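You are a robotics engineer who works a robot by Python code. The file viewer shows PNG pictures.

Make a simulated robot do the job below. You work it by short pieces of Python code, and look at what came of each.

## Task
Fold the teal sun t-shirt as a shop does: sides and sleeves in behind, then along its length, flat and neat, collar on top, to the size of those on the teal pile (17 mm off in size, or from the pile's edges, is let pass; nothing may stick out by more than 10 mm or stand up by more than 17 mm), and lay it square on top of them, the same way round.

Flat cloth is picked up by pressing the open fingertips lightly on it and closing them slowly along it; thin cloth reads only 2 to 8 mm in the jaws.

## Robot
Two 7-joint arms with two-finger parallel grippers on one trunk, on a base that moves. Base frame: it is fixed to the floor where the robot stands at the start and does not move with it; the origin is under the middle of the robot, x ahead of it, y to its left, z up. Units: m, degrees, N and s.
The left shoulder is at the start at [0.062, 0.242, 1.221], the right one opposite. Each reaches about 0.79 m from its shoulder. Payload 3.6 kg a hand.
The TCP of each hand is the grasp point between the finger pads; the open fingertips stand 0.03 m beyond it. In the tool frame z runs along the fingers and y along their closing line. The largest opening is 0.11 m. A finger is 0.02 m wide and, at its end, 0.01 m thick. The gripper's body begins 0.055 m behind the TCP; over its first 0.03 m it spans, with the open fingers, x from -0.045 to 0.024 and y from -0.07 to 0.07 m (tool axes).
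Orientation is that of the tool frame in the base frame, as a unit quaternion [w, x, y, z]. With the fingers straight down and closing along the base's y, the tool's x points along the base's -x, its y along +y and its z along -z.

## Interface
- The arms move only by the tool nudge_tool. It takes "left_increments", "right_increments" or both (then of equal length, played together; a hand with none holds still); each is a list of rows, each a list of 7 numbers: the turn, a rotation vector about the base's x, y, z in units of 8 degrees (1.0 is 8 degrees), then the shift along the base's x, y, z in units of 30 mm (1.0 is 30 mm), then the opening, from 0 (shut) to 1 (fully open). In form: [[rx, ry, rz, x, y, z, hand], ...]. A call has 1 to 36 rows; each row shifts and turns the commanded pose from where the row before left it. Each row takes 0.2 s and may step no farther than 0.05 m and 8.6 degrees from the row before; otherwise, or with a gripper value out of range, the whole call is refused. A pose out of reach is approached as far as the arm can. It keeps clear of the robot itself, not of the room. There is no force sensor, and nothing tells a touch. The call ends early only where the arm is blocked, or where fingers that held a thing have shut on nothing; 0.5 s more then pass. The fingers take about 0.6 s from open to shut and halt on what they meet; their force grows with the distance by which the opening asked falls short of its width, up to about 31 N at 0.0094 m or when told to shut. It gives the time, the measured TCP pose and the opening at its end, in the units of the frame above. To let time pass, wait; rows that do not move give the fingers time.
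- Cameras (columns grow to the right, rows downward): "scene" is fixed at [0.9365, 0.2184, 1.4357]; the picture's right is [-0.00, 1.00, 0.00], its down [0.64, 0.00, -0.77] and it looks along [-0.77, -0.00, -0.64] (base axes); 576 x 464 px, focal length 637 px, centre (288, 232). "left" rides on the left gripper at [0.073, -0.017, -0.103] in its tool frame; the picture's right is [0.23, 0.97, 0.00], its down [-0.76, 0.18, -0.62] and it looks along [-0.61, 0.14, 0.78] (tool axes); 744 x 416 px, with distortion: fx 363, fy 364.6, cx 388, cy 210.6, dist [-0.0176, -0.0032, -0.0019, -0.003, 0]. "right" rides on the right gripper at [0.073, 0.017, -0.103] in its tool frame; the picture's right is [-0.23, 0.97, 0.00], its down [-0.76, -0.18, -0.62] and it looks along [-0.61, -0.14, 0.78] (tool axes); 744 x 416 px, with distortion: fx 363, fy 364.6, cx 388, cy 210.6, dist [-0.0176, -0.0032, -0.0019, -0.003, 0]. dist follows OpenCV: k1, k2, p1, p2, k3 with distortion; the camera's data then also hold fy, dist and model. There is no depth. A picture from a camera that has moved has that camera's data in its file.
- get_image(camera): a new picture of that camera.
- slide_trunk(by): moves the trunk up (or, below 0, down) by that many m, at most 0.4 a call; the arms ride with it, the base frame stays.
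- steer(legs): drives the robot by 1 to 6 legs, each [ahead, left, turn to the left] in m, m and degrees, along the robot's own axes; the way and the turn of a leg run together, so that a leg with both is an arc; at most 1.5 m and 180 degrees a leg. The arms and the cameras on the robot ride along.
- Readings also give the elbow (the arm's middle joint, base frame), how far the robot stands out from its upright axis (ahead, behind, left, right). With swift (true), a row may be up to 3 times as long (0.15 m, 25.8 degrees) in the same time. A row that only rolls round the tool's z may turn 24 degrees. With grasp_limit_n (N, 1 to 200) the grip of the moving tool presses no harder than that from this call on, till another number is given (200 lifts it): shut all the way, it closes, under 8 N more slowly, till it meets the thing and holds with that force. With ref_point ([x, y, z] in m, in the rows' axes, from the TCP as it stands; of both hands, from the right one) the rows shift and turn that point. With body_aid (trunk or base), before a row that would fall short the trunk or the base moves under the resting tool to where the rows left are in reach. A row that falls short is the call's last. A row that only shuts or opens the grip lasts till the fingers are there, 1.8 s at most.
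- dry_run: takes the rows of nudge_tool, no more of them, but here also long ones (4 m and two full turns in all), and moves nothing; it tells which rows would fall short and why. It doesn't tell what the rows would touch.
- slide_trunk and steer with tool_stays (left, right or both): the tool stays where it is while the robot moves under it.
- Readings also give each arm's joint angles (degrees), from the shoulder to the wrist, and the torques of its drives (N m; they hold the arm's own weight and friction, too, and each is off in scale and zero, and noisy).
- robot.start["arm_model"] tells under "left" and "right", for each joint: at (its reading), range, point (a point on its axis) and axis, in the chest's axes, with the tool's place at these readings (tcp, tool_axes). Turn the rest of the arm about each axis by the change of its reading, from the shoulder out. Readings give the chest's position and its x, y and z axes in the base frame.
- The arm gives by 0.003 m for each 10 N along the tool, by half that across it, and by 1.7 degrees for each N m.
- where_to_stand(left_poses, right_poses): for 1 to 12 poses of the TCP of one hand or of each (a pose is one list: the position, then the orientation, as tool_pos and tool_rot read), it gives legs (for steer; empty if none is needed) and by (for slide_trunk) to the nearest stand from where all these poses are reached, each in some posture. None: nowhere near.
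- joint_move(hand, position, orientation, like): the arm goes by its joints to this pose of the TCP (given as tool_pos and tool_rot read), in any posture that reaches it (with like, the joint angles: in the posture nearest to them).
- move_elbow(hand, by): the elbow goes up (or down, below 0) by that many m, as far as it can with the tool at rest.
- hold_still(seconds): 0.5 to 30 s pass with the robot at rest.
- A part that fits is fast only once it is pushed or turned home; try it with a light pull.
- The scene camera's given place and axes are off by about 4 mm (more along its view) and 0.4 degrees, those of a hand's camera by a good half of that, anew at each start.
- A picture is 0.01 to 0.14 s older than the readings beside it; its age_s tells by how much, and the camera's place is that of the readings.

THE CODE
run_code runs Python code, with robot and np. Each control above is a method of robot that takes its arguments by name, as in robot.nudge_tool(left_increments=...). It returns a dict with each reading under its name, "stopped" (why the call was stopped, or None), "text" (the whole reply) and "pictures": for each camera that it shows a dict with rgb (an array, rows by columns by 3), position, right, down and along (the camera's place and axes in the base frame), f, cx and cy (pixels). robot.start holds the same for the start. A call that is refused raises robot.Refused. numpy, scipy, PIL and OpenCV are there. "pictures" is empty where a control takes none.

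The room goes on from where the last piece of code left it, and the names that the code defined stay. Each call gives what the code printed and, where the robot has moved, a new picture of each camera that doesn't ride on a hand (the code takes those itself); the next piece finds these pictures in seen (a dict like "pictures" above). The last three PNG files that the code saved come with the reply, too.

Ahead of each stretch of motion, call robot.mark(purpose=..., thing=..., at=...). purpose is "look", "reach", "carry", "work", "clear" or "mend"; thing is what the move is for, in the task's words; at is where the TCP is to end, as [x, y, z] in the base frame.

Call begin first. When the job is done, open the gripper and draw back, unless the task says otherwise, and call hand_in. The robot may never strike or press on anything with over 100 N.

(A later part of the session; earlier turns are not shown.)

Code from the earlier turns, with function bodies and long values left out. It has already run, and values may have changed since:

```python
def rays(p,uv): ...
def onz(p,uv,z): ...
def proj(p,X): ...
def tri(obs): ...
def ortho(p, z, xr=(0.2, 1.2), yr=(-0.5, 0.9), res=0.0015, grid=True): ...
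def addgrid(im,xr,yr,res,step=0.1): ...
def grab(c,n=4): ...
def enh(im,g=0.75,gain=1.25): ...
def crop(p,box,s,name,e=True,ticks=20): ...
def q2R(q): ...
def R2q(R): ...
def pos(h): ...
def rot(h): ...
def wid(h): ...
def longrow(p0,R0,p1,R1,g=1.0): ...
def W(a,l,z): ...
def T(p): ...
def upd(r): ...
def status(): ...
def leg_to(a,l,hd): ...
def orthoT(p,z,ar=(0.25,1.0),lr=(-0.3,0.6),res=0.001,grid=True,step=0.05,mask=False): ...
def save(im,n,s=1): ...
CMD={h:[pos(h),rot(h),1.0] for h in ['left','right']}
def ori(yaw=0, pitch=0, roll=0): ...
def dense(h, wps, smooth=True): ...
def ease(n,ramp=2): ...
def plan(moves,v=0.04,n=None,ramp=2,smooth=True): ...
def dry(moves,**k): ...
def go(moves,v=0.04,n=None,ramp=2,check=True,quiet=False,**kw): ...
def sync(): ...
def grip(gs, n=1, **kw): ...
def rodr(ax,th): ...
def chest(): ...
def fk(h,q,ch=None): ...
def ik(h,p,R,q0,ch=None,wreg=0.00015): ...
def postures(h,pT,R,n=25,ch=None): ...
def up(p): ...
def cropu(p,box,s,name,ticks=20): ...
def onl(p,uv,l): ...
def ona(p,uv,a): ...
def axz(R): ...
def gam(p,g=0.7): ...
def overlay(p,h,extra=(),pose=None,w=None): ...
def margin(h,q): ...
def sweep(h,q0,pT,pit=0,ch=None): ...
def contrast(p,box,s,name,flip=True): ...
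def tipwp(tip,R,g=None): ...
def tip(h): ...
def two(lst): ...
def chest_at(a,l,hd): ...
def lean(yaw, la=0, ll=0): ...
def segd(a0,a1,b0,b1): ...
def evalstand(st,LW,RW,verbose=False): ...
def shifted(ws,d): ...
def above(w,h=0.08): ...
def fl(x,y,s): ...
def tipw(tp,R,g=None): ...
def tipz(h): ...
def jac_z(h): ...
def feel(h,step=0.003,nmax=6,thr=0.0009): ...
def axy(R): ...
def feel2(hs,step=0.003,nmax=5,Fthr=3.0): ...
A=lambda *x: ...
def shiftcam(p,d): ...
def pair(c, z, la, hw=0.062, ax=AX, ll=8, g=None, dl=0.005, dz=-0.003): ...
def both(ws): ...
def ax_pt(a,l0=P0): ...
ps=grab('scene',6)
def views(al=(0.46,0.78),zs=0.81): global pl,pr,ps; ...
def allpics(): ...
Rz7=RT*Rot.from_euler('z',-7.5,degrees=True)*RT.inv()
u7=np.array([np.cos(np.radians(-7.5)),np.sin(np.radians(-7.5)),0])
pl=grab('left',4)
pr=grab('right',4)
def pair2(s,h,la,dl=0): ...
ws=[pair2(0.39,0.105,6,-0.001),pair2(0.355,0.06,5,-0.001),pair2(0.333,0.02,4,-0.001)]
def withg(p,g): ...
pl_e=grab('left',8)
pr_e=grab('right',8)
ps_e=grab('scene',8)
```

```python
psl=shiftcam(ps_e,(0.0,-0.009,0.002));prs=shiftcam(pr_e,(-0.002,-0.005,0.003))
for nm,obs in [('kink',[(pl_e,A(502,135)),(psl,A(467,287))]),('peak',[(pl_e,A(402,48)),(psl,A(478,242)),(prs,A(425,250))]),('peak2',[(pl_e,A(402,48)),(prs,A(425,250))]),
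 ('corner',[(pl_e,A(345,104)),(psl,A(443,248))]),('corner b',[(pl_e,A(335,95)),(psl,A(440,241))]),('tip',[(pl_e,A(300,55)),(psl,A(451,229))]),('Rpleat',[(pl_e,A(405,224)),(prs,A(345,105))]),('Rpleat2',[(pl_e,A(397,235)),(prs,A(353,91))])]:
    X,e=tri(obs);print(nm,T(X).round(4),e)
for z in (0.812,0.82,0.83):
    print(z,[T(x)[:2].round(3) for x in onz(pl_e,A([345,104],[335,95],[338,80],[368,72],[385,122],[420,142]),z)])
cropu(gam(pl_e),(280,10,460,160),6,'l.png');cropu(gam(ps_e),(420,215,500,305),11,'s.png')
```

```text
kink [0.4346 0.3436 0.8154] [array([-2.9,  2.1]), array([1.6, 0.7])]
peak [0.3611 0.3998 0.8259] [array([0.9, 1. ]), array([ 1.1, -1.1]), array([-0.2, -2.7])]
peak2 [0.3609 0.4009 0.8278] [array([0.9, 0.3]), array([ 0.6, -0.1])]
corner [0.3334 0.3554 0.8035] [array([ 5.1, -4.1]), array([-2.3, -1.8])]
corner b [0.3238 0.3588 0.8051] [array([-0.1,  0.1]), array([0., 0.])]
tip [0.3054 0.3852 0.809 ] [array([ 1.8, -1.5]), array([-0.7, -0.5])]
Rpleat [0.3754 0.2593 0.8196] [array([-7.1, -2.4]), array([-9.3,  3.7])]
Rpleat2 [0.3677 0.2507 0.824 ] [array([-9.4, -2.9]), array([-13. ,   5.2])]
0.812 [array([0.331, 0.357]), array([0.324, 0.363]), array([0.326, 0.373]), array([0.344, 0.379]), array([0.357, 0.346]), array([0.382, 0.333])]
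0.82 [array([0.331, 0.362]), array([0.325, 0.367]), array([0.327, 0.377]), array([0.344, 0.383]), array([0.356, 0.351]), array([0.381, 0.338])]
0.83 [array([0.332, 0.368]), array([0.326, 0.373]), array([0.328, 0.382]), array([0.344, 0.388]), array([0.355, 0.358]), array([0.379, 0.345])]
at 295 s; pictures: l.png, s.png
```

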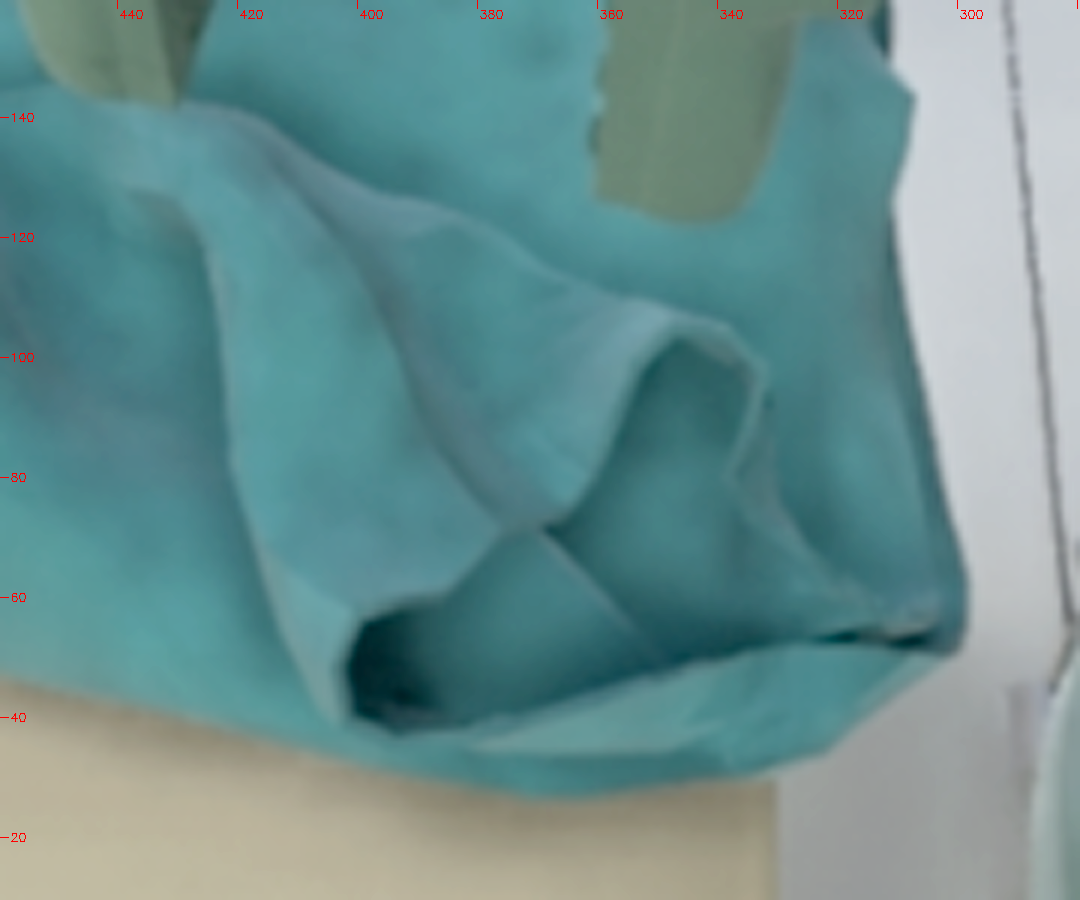

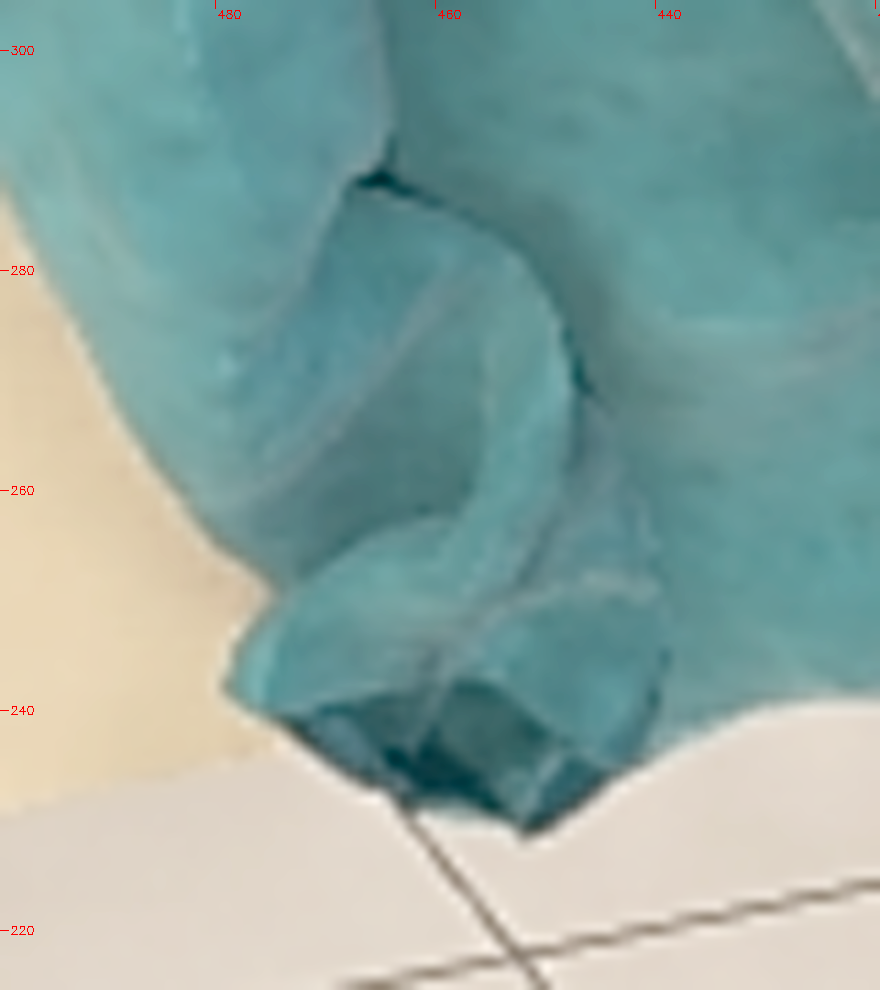

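```python
RLk=lean(-62,2,-3);RRn=Rz7*lean(90,17,6)
mv={'left':[tipw((0.360,0.388,0.872),lean(-78,2,-5),0.3),tipw((0.365,0.389,0.852),RLk,0.36)],
    'right':[tipw((0.52,0.262,0.895),Rz7*lean(90,9,7),0.15),tipw((0.678,0.274,0.852),RRn,0.04)]}
print(dry({'right':mv['right']+[tipw((0.683,0.274,0.805),RRn,0.04),tipw((0.74,0.267,0.805),Rz7*lean(90,26,6),0.04)]},v=0.049))
robot.mark(purpose='mend',thing='teal sun t-shirt, left side flap',at=W(*mv['left'][-1][0]).tolist())
r=go(mv,v=0.04)
pl=grab('left',6);pr=grab('right',6)
cropu(gam(overlay(pl,'left')),(230,0,560,250),3.2,'l.png')
save(orthoT(pr,0.803,(0.58,0.76),(0.16,0.40),0.0003,step=0.02),'o.png')
save(orthoT(pl,0.82,(0.28,0.46),(0.28,0.44),0.00025,step=0.02),'o2.png')
```

```text
dry 13 rows: every row is in reach
True
dry 11 rows: every row is in reach
left err mm [-0.1  1.  -0.1] deg 0.2
right err mm [-0.3  0.3  0.3] deg 0.2
left T [0.3638 0.3915 0.8818] w 0.0398 z [ 0.04 -0.05 -1.  ] y [0.88 0.47 0.01] q [95.9, 36.7, -91.2, 131.8, 113.2, -105.1, 66.4] elb [0.35 0.69 1.08]
right T [0.6687 0.2724 0.8808] w 0.0046 z [ 0.3   0.06 -0.95] y [-0.95  0.14 -0.29] q [91.6, 1.0, -76.3, 50.2, 90.3, -94.0, -6.1] elb [0.4  0.07 1.06]
base [-0.01   0.287] 0.2 chest [0.069 0.286 1.114] trunk [-0.226, 0.537] stopped None t 298.2
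at 298 s; pictures: scene, l.png, o.png, o2.png
```

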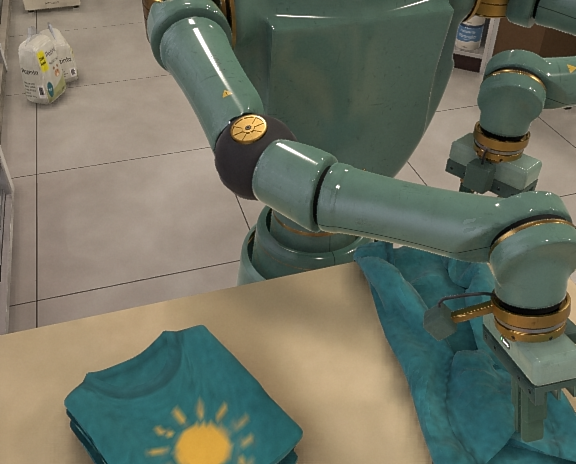

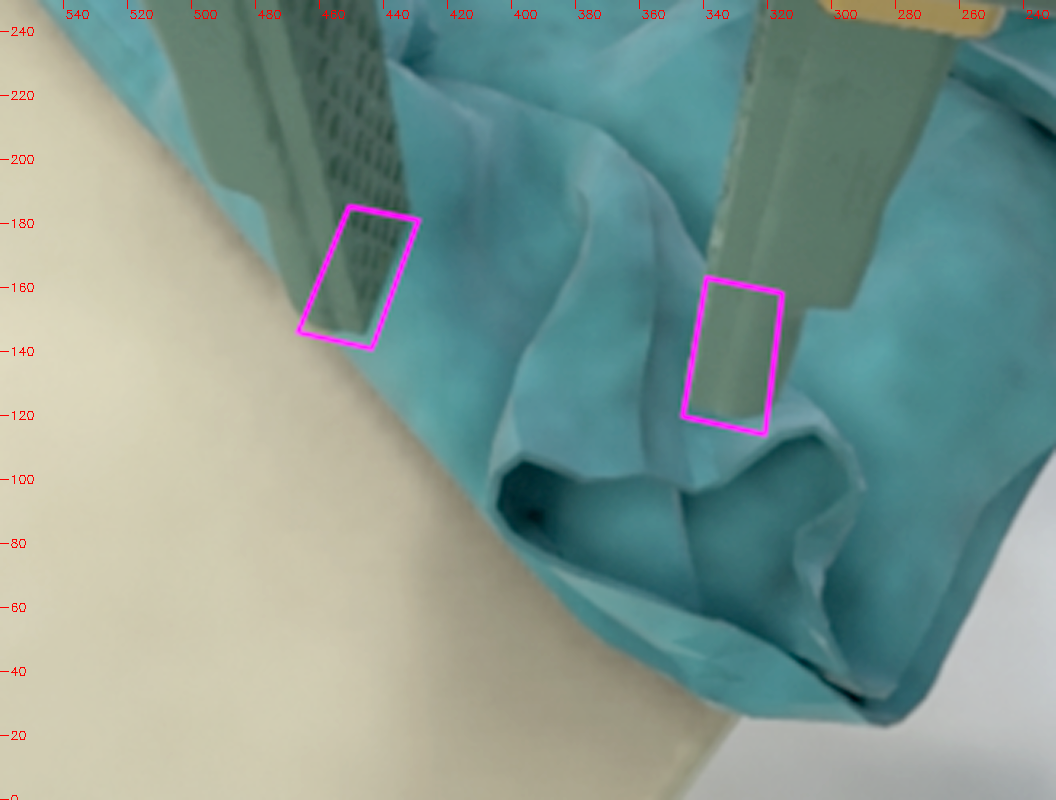

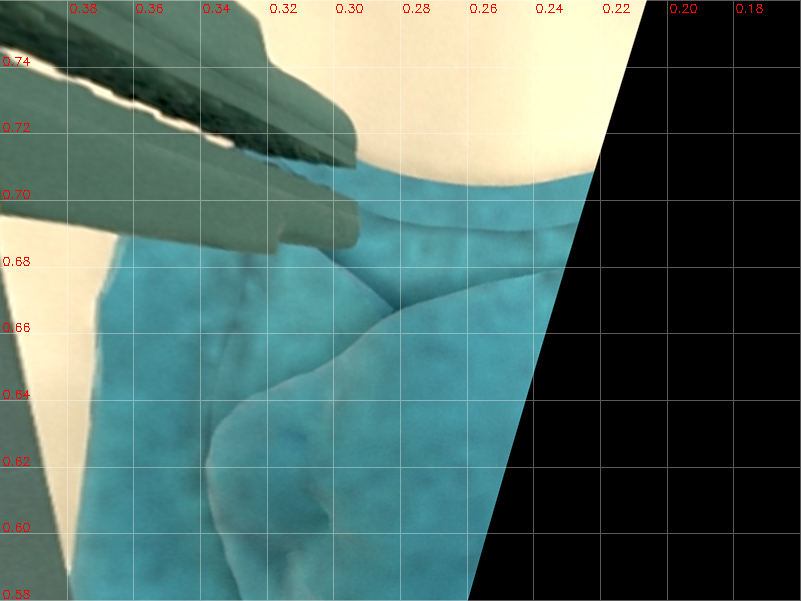

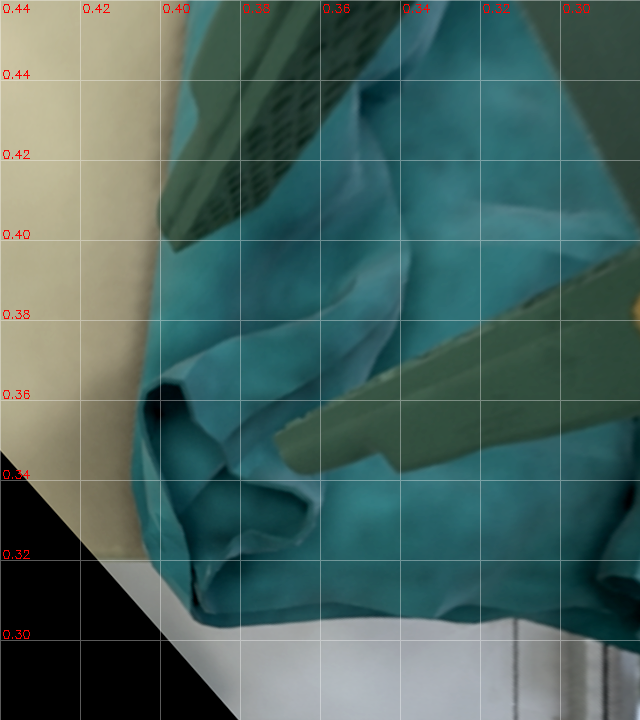

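```python
RRn=Rz7*lean(90,19,5)
mv={'left':[tipw((0.362,0.386,0.835),RLk,0.35),tipw((0.3615,0.386,0.8135),RLk,0.35)],
    'right':[tipw((0.693,0.272,0.832),RRn,0.04),tipw((0.696,0.271,0.8105),RRn,0.04)]}
robot.mark(purpose='mend',thing='teal sun t-shirt, left side flap',at=W(*mv['left'][-1][0]).tolist())
r=go(mv,v=0.011)
feel2(['right'],step=0.0025,nmax=4)
pl=grab('left',4);pr=grab('right',4)
cropu(gam(pl),(230,0,560,250),3.2,'l.png');cropu(pr,(230,0,560,250),3.2,'r.png')
```

```text
dry 7 rows: every row is in reach
left err mm [ 0.3  0.6 -0.1] deg 0.2
right err mm [-0.2  0.9  0. ] deg 0.2
left T [0.3608 0.3882 0.8433] w 0.0386 z [ 0.04 -0.05 -1.  ] y [0.88 0.47 0.01] q [90.1, 35.9, -93.5, 130.4, 105.2, -103.2, 65.4] elb [0.35 0.69 1.05]
right T [0.6858 0.2707 0.8388] w 0.0046 z [ 0.33  0.04 -0.94] y [-0.94  0.14 -0.32] q [88.8, -3.7, -77.4, 39.2, 83.8, -85.3, -13.9] elb [0.39 0.09 1.04]
base [-0.01   0.287] 0.2 chest [0.069 0.286 1.114] trunk [-0.226, 0.537] stopped None t 300.1
right tip z 0.8076 err mm -0.4 0.0 F 1.0
right tip z 0.8049 err mm -0.6 0.0 F 0.5
right tip z 0.8031 err mm 0.1 0.0 F 0.8
right tip z 0.8017 err mm 1.2 0.0 F 4.0
at 302 s; pictures: scene, l.png, r.png
```

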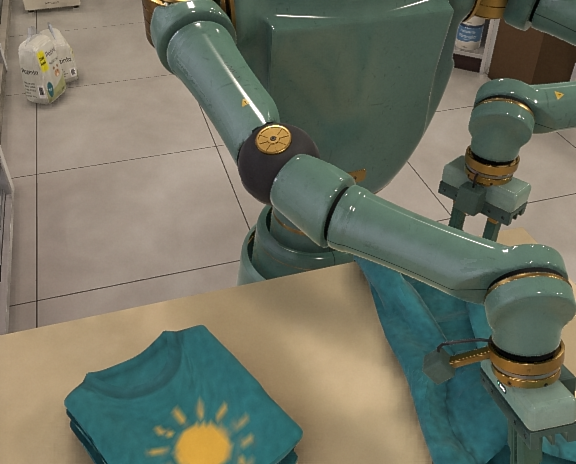

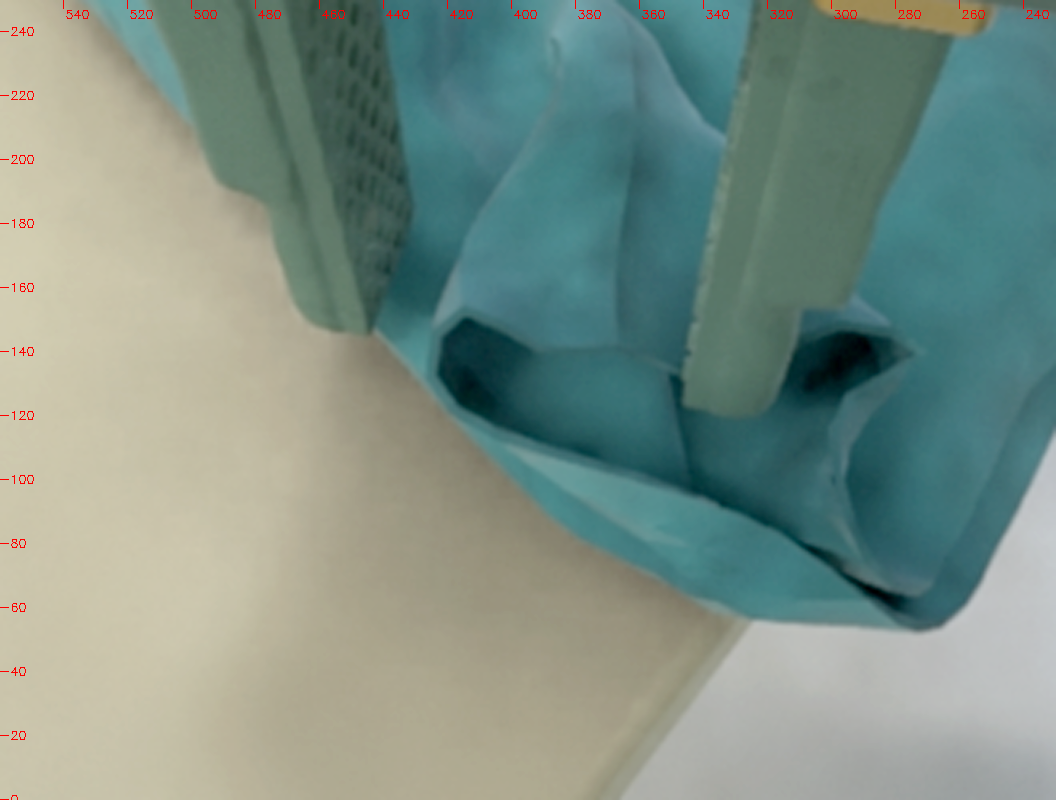

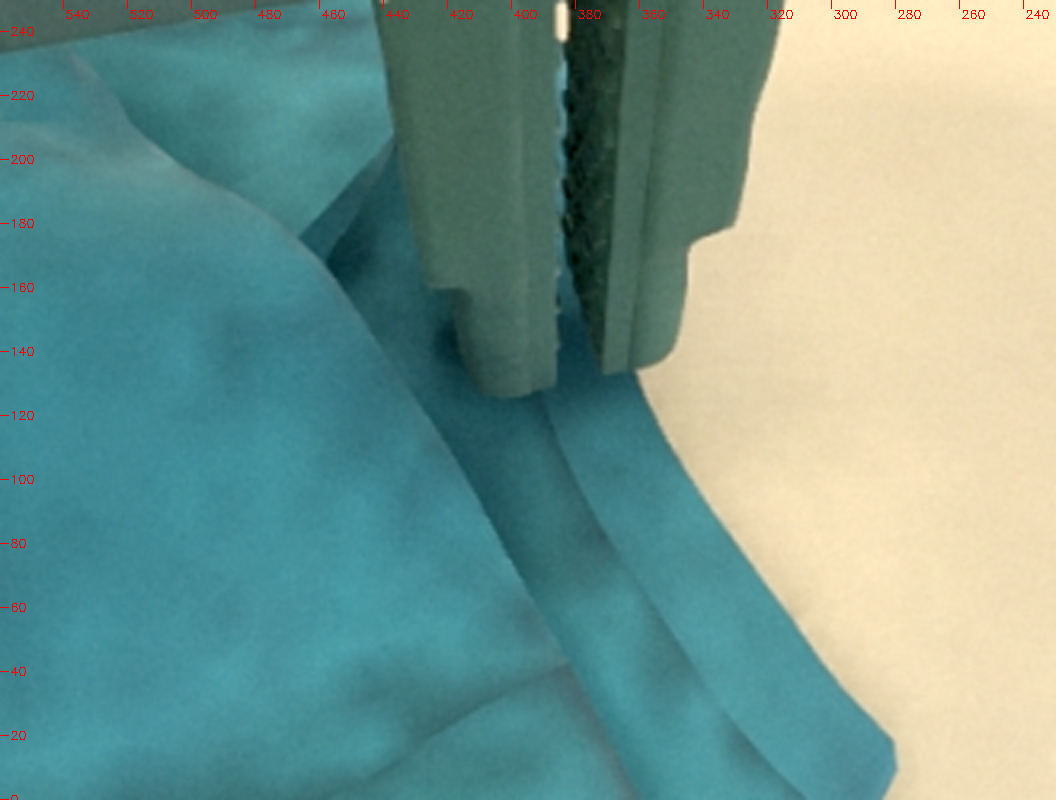

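```python
r=go({'left':[tipw((0.360,0.385,0.8155),RLk,0.05)]},n=4,ramp=0,check=False,quiet=True)
grip({'left':0})
tr=T(CMD['right'][0])+0.03*axz(CMD['right'][1]);print(tr)
mv={'left':[tipw((0.362,0.378,0.832),lean(-48,2,0),0),tipw((0.364,0.362,0.836),lean(-28,2,5),0)],
    'right':[tipw(tr+0.018*u7+[0,0,0.0003],Rz7*lean(90,21,5),0.04),tipw(tr+0.04*u7+[0,0,0.0008],Rz7*lean(90,24,5),0.04)]}
robot.mark(purpose='mend',thing='teal sun t-shirt, left side flap',at=W(*mv['left'][-1][0]).tolist())
r=go(mv,n=8)
pl=grab('left',4);pr=grab('right',4);ps=grab('scene',4)
save(up(gam(pl)),'l.png',1.5);cropu(pr,(230,0,560,250),2.5,'r.png');cropu(gam(ps),(330,180,576,464),3.5,'s.png')
```

```text
grip {'left': 0.003} None
[0.696  0.271  0.8005]
dry 8 rows: right hand would fall short: row 7 (row 7: the arm is stretched; short by 0.003 m and 0.0 degrees; the last pose is in reach with the trunk moved by -0.1 m; with body_aid the robot looks for a place from which the rows are in reach)
Traceback (most recent call last):
  File "code138", line 7, in <module>
    r=go(mv,n=8)
  File "code7", line 56, in go
    if check and not dry(moves,v=v,n=n,ramp=ramp): raise RuntimeError('not in reach')
                                                   ^^^^^^^^^^^^^^^^^^^^^^^^^^^^^^^^^^
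RuntimeError: not in reach
at 304 s; pictures: scene
```

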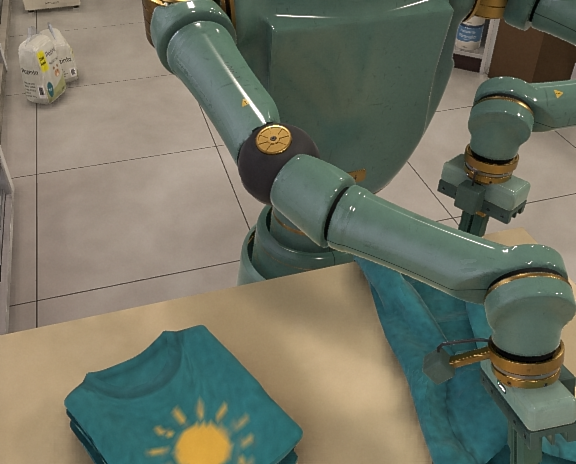

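```python
mv={'left':[tipw((0.362,0.378,0.832),lean(-48,2,0),0),tipw((0.364,0.362,0.836),lean(-28,2,5),0)],
    'right':[tipw(tr+0.018*u7+[0,0,0.0013],Rz7*lean(90,25,8),0.04),tipw(tr+0.04*u7+[0,0,0.0024],Rz7*lean(90,31,10),0.04)]}
robot.mark(purpose='mend',thing='teal sun t-shirt, left side flap',at=W(*mv['left'][-1][0]).tolist())
r=go(mv,n=8)
pl=grab('left',4);pr=grab('right',4);ps=grab('scene',4)
save(up(gam(pl)),'l.png',1.5);cropu(pr,(230,0,560,250),2.5,'r.png');cropu(gam(ps),(330,180,576,464),3.5,'s.png')
```

```text
dry 8 rows: every row is in reach
left err mm [-0.9  1.3  0. ] deg 0.3
right err mm [-0.9  0.4  1.4] deg 0.4
left T [0.3621 0.3607 0.8659] w 0.003 z [ 0.04  0.09 -1.  ] y [0.47 0.88 0.09] q [101.8, 24.1, -100.2, 125.2, 115.2, -105.5, 107.1] elb [0.38 0.63 1.1 ]
right T [0.719  0.2637 0.8297] w 0.0044 z [ 0.52  0.08 -0.85] y [-0.85  0.15 -0.51] q [86.6, -1.1, -79.8, 41.2, 71.0, -68.9, -15.6] elb [0.39 0.08 1.03]
base [-0.01   0.287] 0.2 chest [0.068 0.286 1.114] trunk [-0.226, 0.537] stopped None t 306.3
at 306 s; pictures: scene, l.png, r.png, s.png
```

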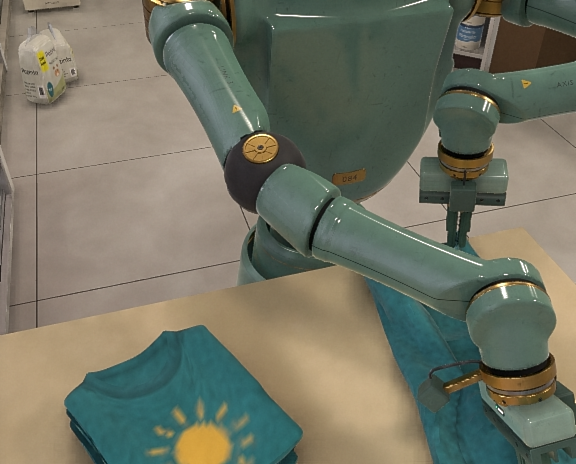

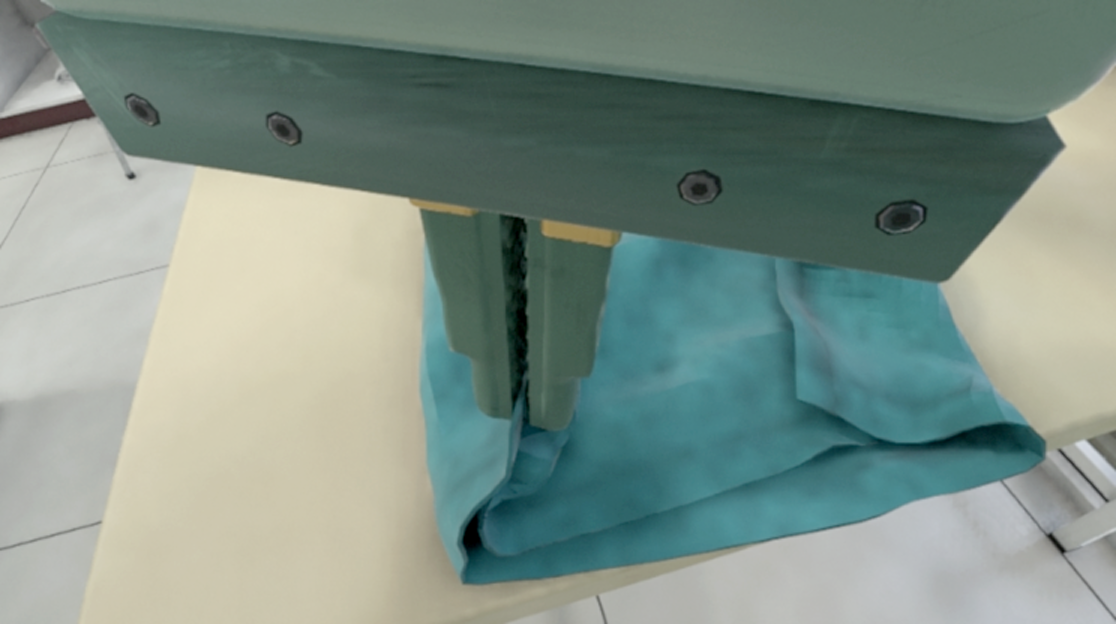

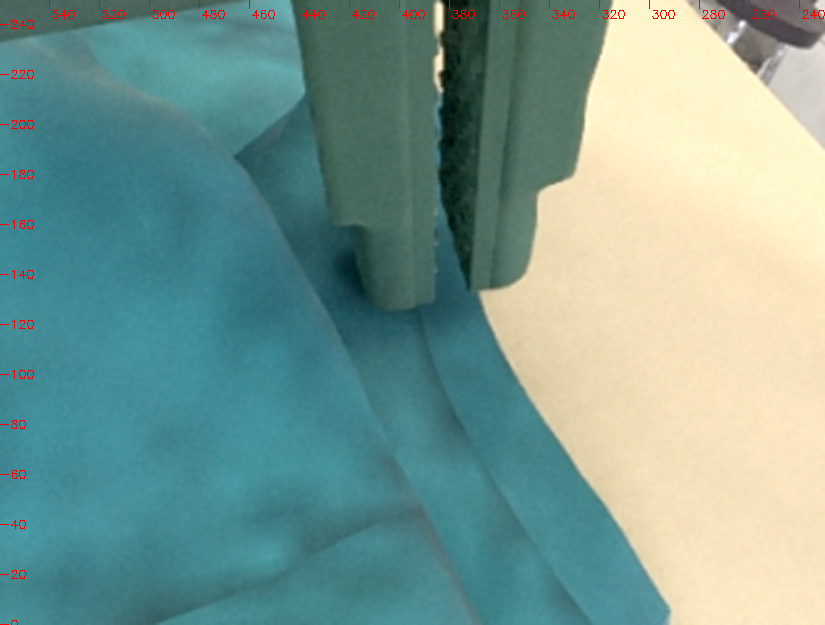

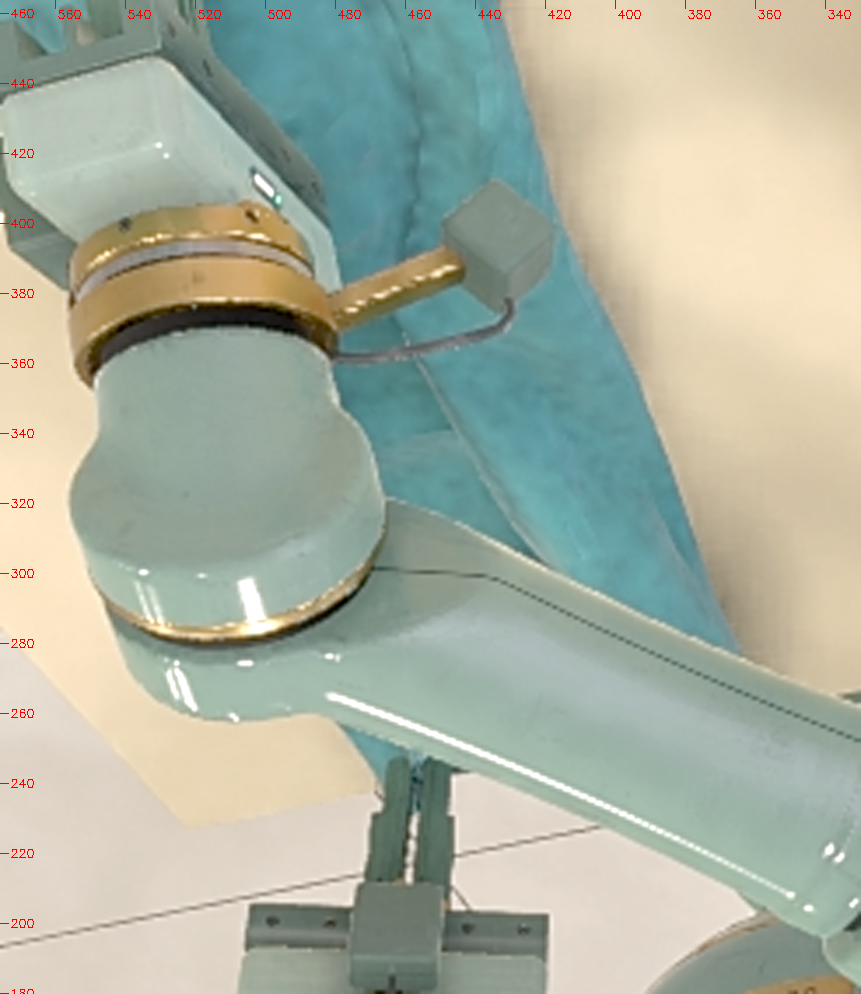

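```python
pl=grab('left',8)
save(orthoT(pl,0.806,(0.28,0.50),(0.18,0.44),0.00025,step=0.02),'o.png')
contrast(pl,(30,0,480,270),2.4,'l.png')
```

```text
at 306 s; pictures: o.png, l.png
```

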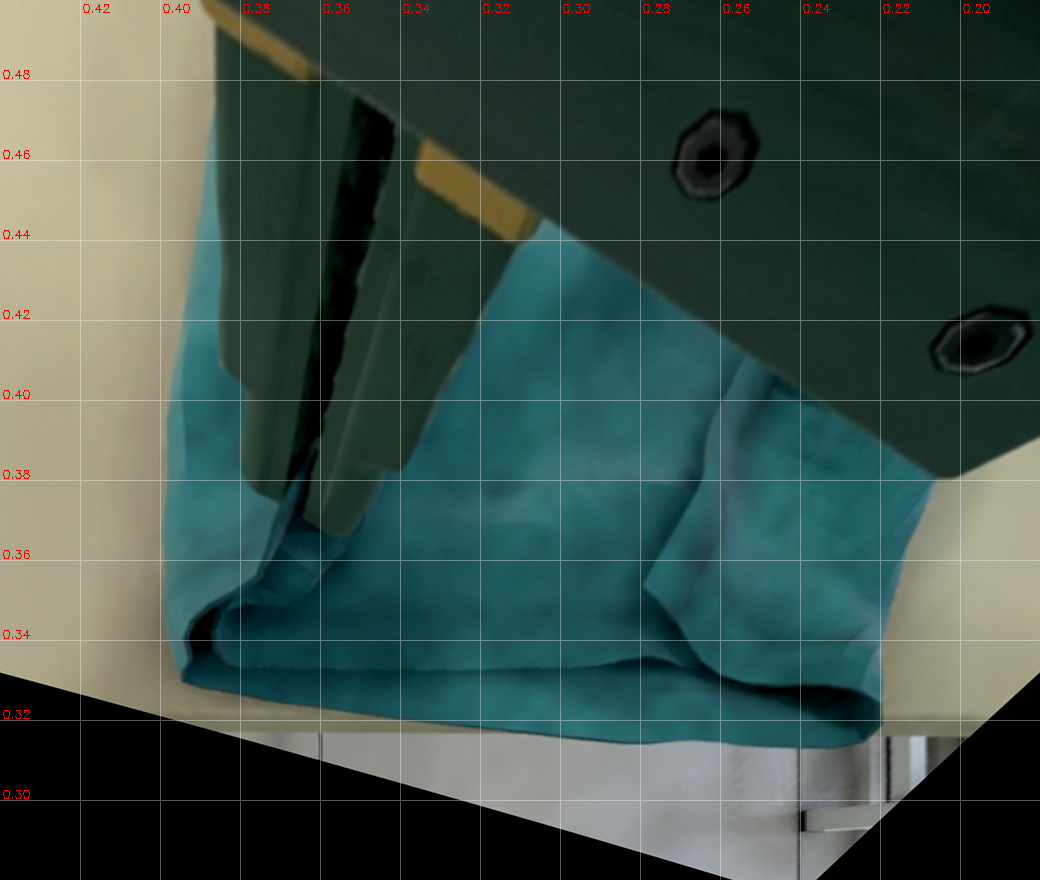

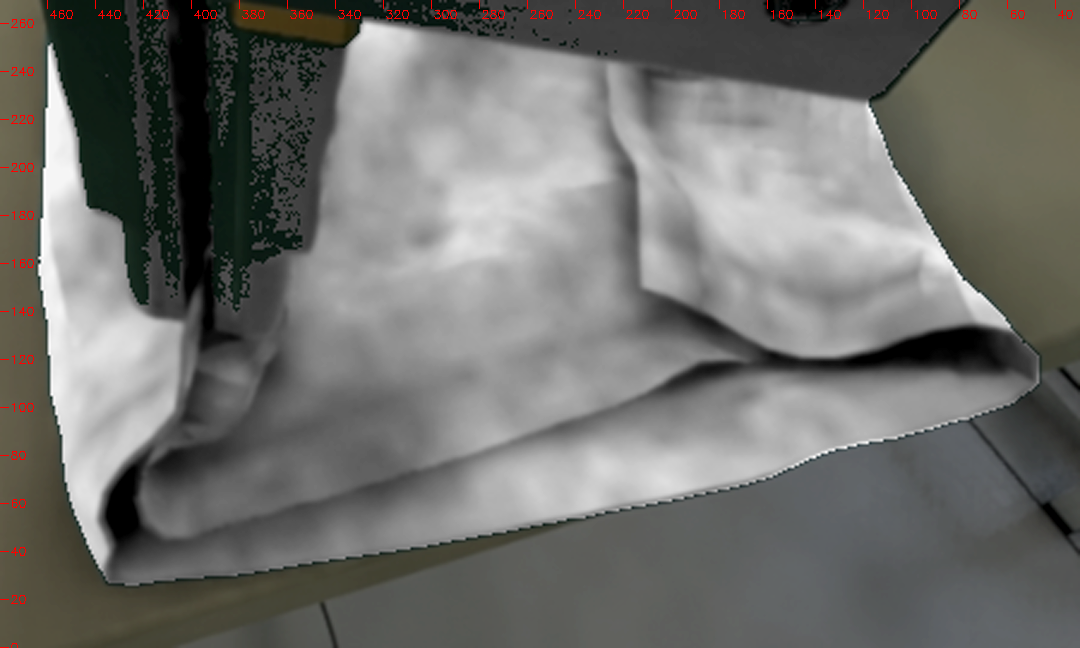

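```python
mv={'left':[tipw((0.368,0.352,0.831),lean(-16,0,16),0),tipw((0.372,0.346,0.8215),lean(-8,0,28),0)],
    'right':[tipw(tr+0.054*u7+[0,0,0.0028],Rz7*lean(90,32,10),0.04),tipw(tr+0.068*u7+[0,0,0.003],Rz7*lean(90,33.5,11),0.04)]}
robot.mark(purpose='mend',thing='teal sun t-shirt, left side flap',at=W(*mv['left'][-1][0]).tolist())
r=go(mv,n=8)
pl=grab('left',6);pr=grab('right',4);ps=grab('scene',4)
save(up(gam(pl)),'l.png',1.5);cropu(pr,(230,0,560,250),2.5,'r.png');save(orthoT(pl,0.806,(0.28,0.50),(0.18,0.44),0.00025,step=0.02),'o.png')
```

```text
dry 8 rows: every row is in reach
left err mm [0.  0.7 0.3] deg 0.3
right err mm [-0.8  0.8  1.8] deg 0.1
left T [0.372  0.3326 0.8483] w 0.003 z [ 0.01  0.47 -0.88] y [0.14 0.87 0.47] q [111.0, 0.2, -115.0, 104.9, 133.7, -111.3, 129.3] elb [0.4  0.5  1.14]
right T [0.7458 0.2603 0.83  ] w 0.0041 z [ 0.56  0.09 -0.82] y [-0.82  0.16 -0.55] q [87.7, -8.2, -78.1, 23.9, 70.3, -59.5, -27.5] elb [0.38 0.12 1.04]
base [-0.01   0.287] 0.2 chest [0.068 0.286 1.114] trunk [-0.226, 0.537] stopped None t 308.5
at 309 s; pictures: scene, l.png, r.png, o.png
```

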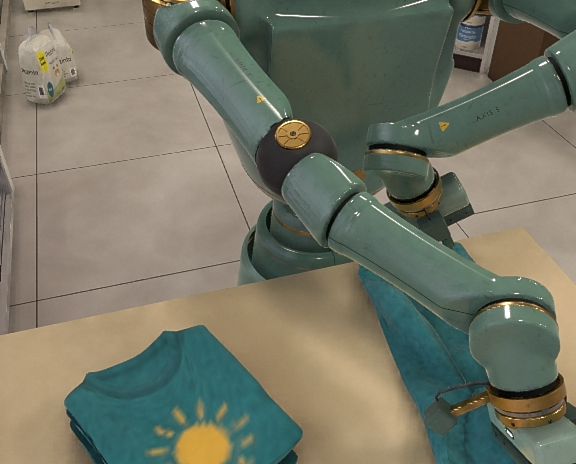

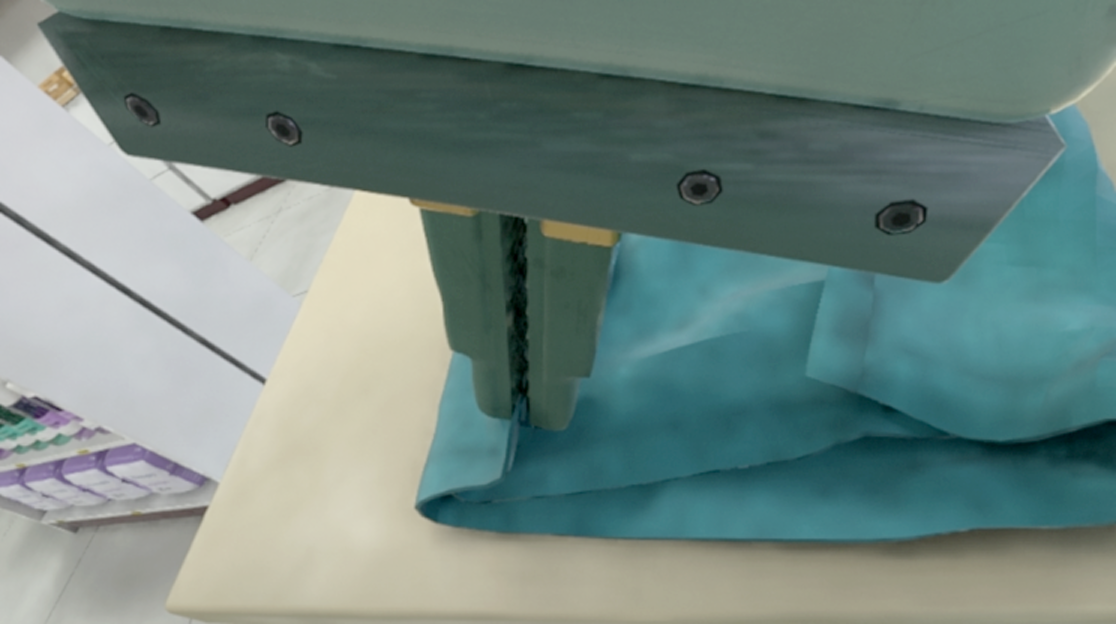

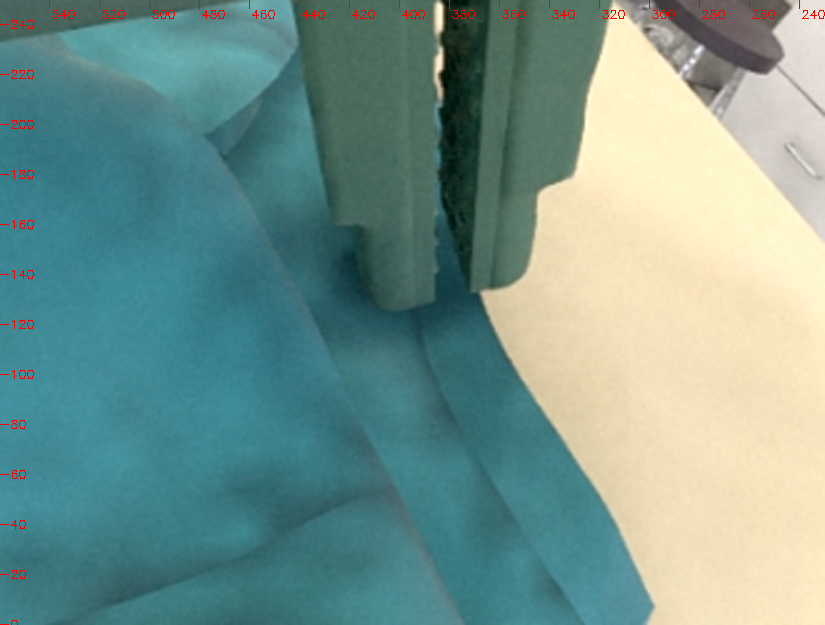

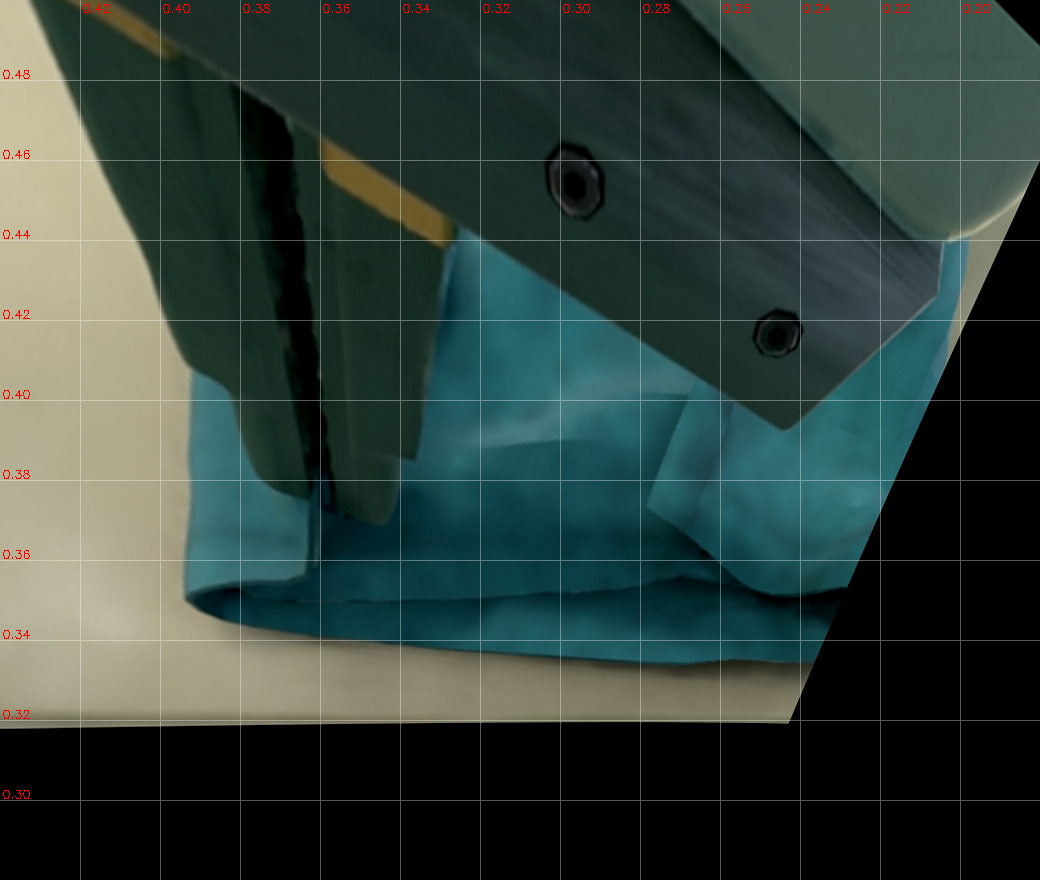

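```python
RL=CMD['left'][1];tl=T(CMD['left'][0])+0.03*axz(RL)
robot.mark(purpose='mend',thing='teal sun t-shirt, right side flap',at=W(0.375,0.285,0.905).tolist())
r=go({'left':[tipw(tl+[0,-0.003,0.005],RL,0.16)]},n=3,ramp=0,check=False,quiet=True)
r=go({'left':[tipw(tl+[0,-0.003,0.005]-0.03*axz(RL),RL,0.2),tipw((0.378,0.295,0.878),lean(-8,0,4),0.33),tipw((0.378,0.275,0.872),lean(-8,0,-8),0.36)]},v=0.03)
pl=grab('left',8);ps=grab('scene',4)
save(up(gam(pl)),'l.png',1.5);save(orthoT(pl,0.812,(0.30,0.54),(0.18,0.44),0.00025,step=0.02),'o.png');cropu(gam(ps),(330,180,576,464),3.5,'s.png')
```

```text
dry 10 rows: every row is in reach
left err mm [0.1 0.6 0.2] deg 0.2
left T [0.3781 0.2798 0.9019] w 0.0382 z [ 0.   -0.14 -0.99] y [ 0.14  0.98 -0.14] q [101.4, 17.7, -92.4, 116.7, 115.2, -96.0, 120.2] elb [0.39 0.59 1.1 ]
right T [0.746  0.2603 0.8299] w 0.0041 z [ 0.56  0.09 -0.82] y [-0.82  0.16 -0.55] q [87.7, -8.2, -78.1, 23.8, 70.2, -59.4, -27.6] elb [0.38 0.12 1.04]
base [-0.01   0.287] 0.2 chest [0.068 0.286 1.114] trunk [-0.226, 0.537] stopped None t 312.2
at 312 s; pictures: scene, l.png, o.png, s.png
```

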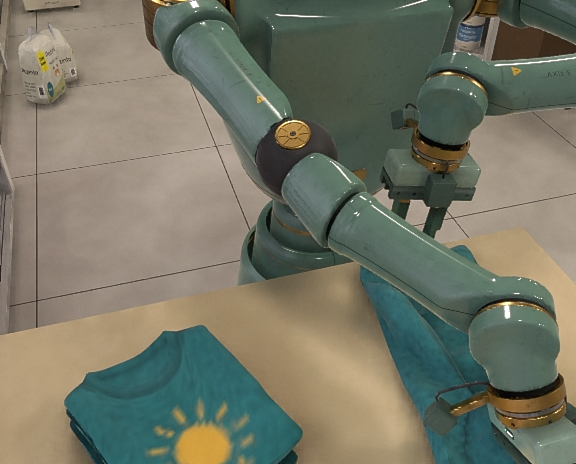

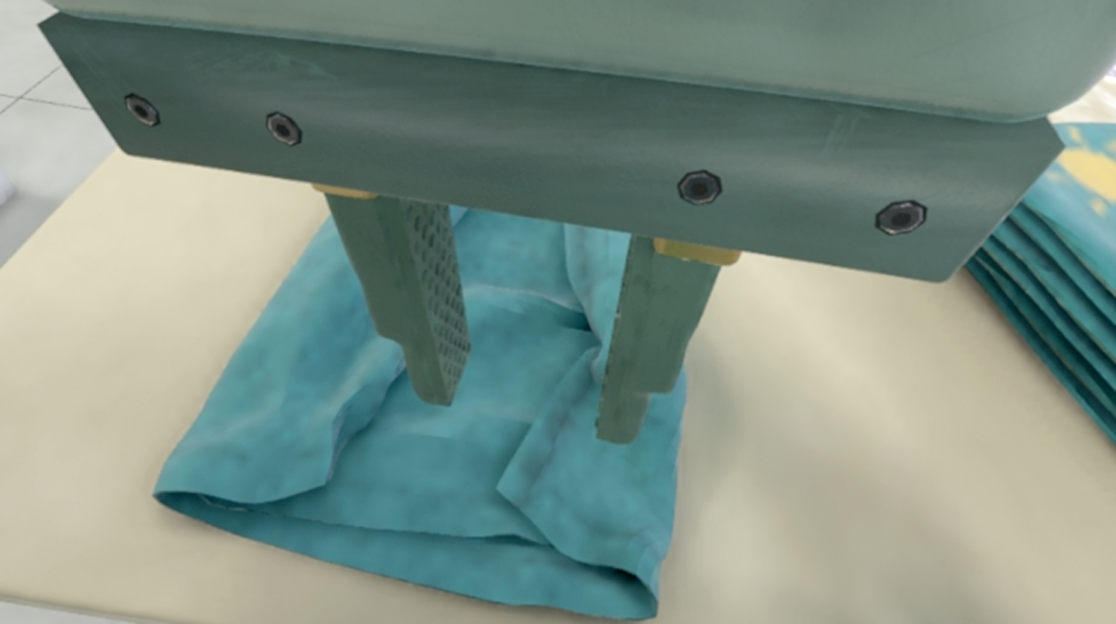

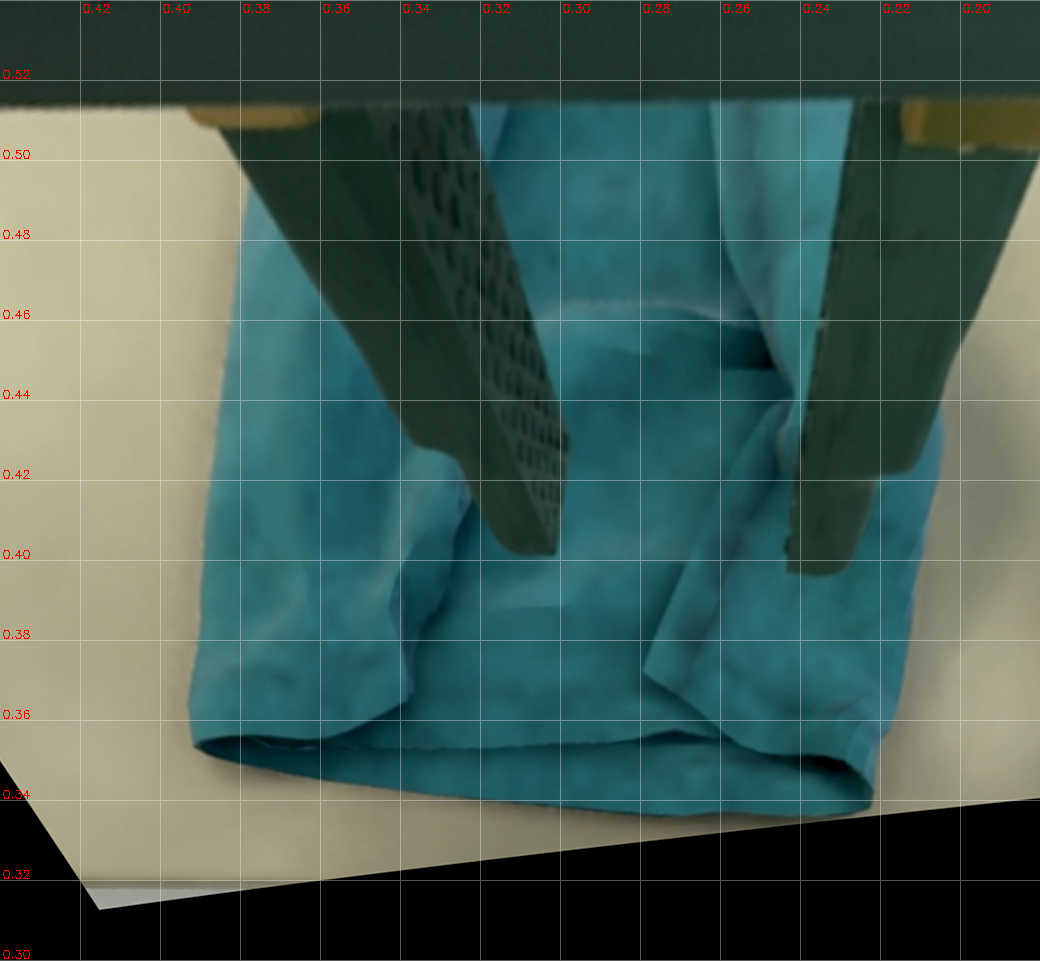

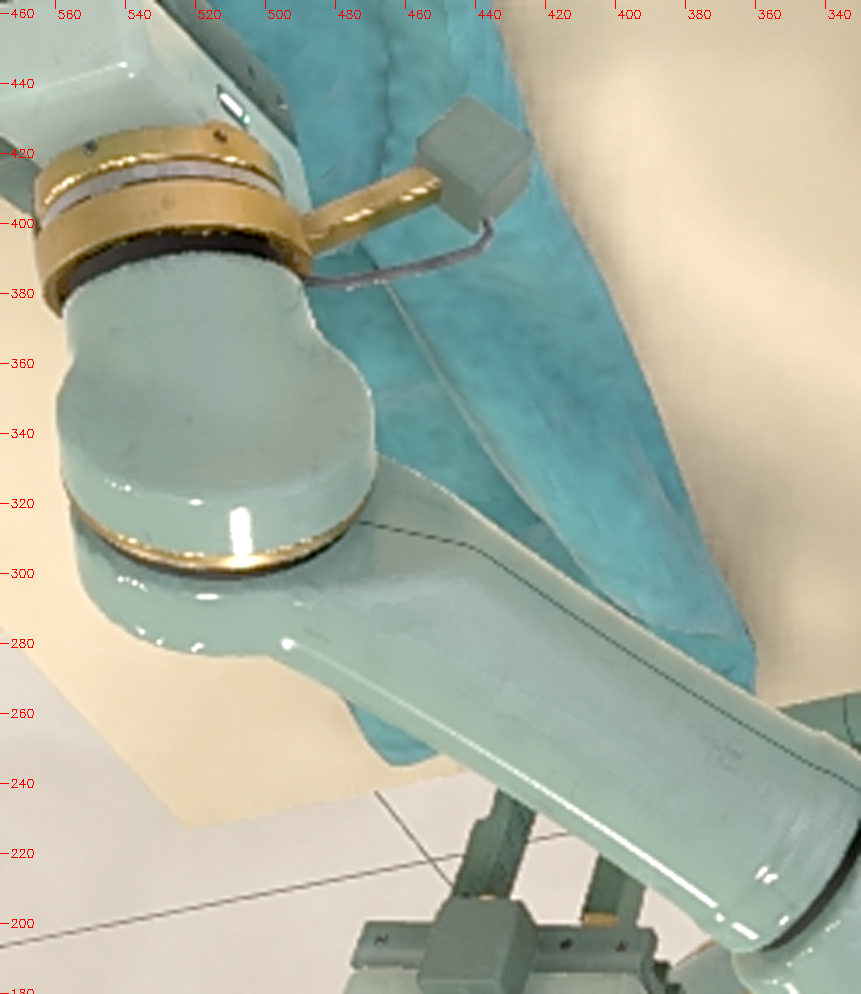

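```python
RLk=lean(-22,0,-2);yk=axy(RLk)
c0=np.array((0.3815,0.2685,0.8075))
robot.mark(purpose='mend',thing='teal sun t-shirt, right side flap',at=W(*tipw(c0,RLk)[0]).tolist())
r=go({'left':[tipw(c0+[0,0,0.025],RLk,0.35),tipw(c0,RLk,0.35)]},v=0.014)
pl=grab('left',4);cropu(gam(pl),(230,0,560,250),3,'l0.png')
```

```text
dry 11 rows: every row is in reach
left err mm [0.1 0.3 0.3] deg 0.2
left T [0.3816 0.2698 0.8378] w 0.0382 z [-0.   -0.03 -1.  ] y [ 0.38  0.93 -0.03] q [95.1, 11.6, -97.8, 109.2, 109.6, -98.5, 106.7] elb [0.4  0.56 1.06]
right T [0.746  0.2603 0.8299] w 0.0041 z [ 0.56  0.08 -0.82] y [-0.82  0.16 -0.55] q [87.7, -8.3, -78.1, 23.8, 70.2, -59.4, -27.5] elb [0.38 0.12 1.04]
base [-0.01   0.287] 0.2 chest [0.068 0.286 1.114] trunk [-0.226, 0.537] stopped None t 314.7
at 315 s; pictures: scene, l0.png
```

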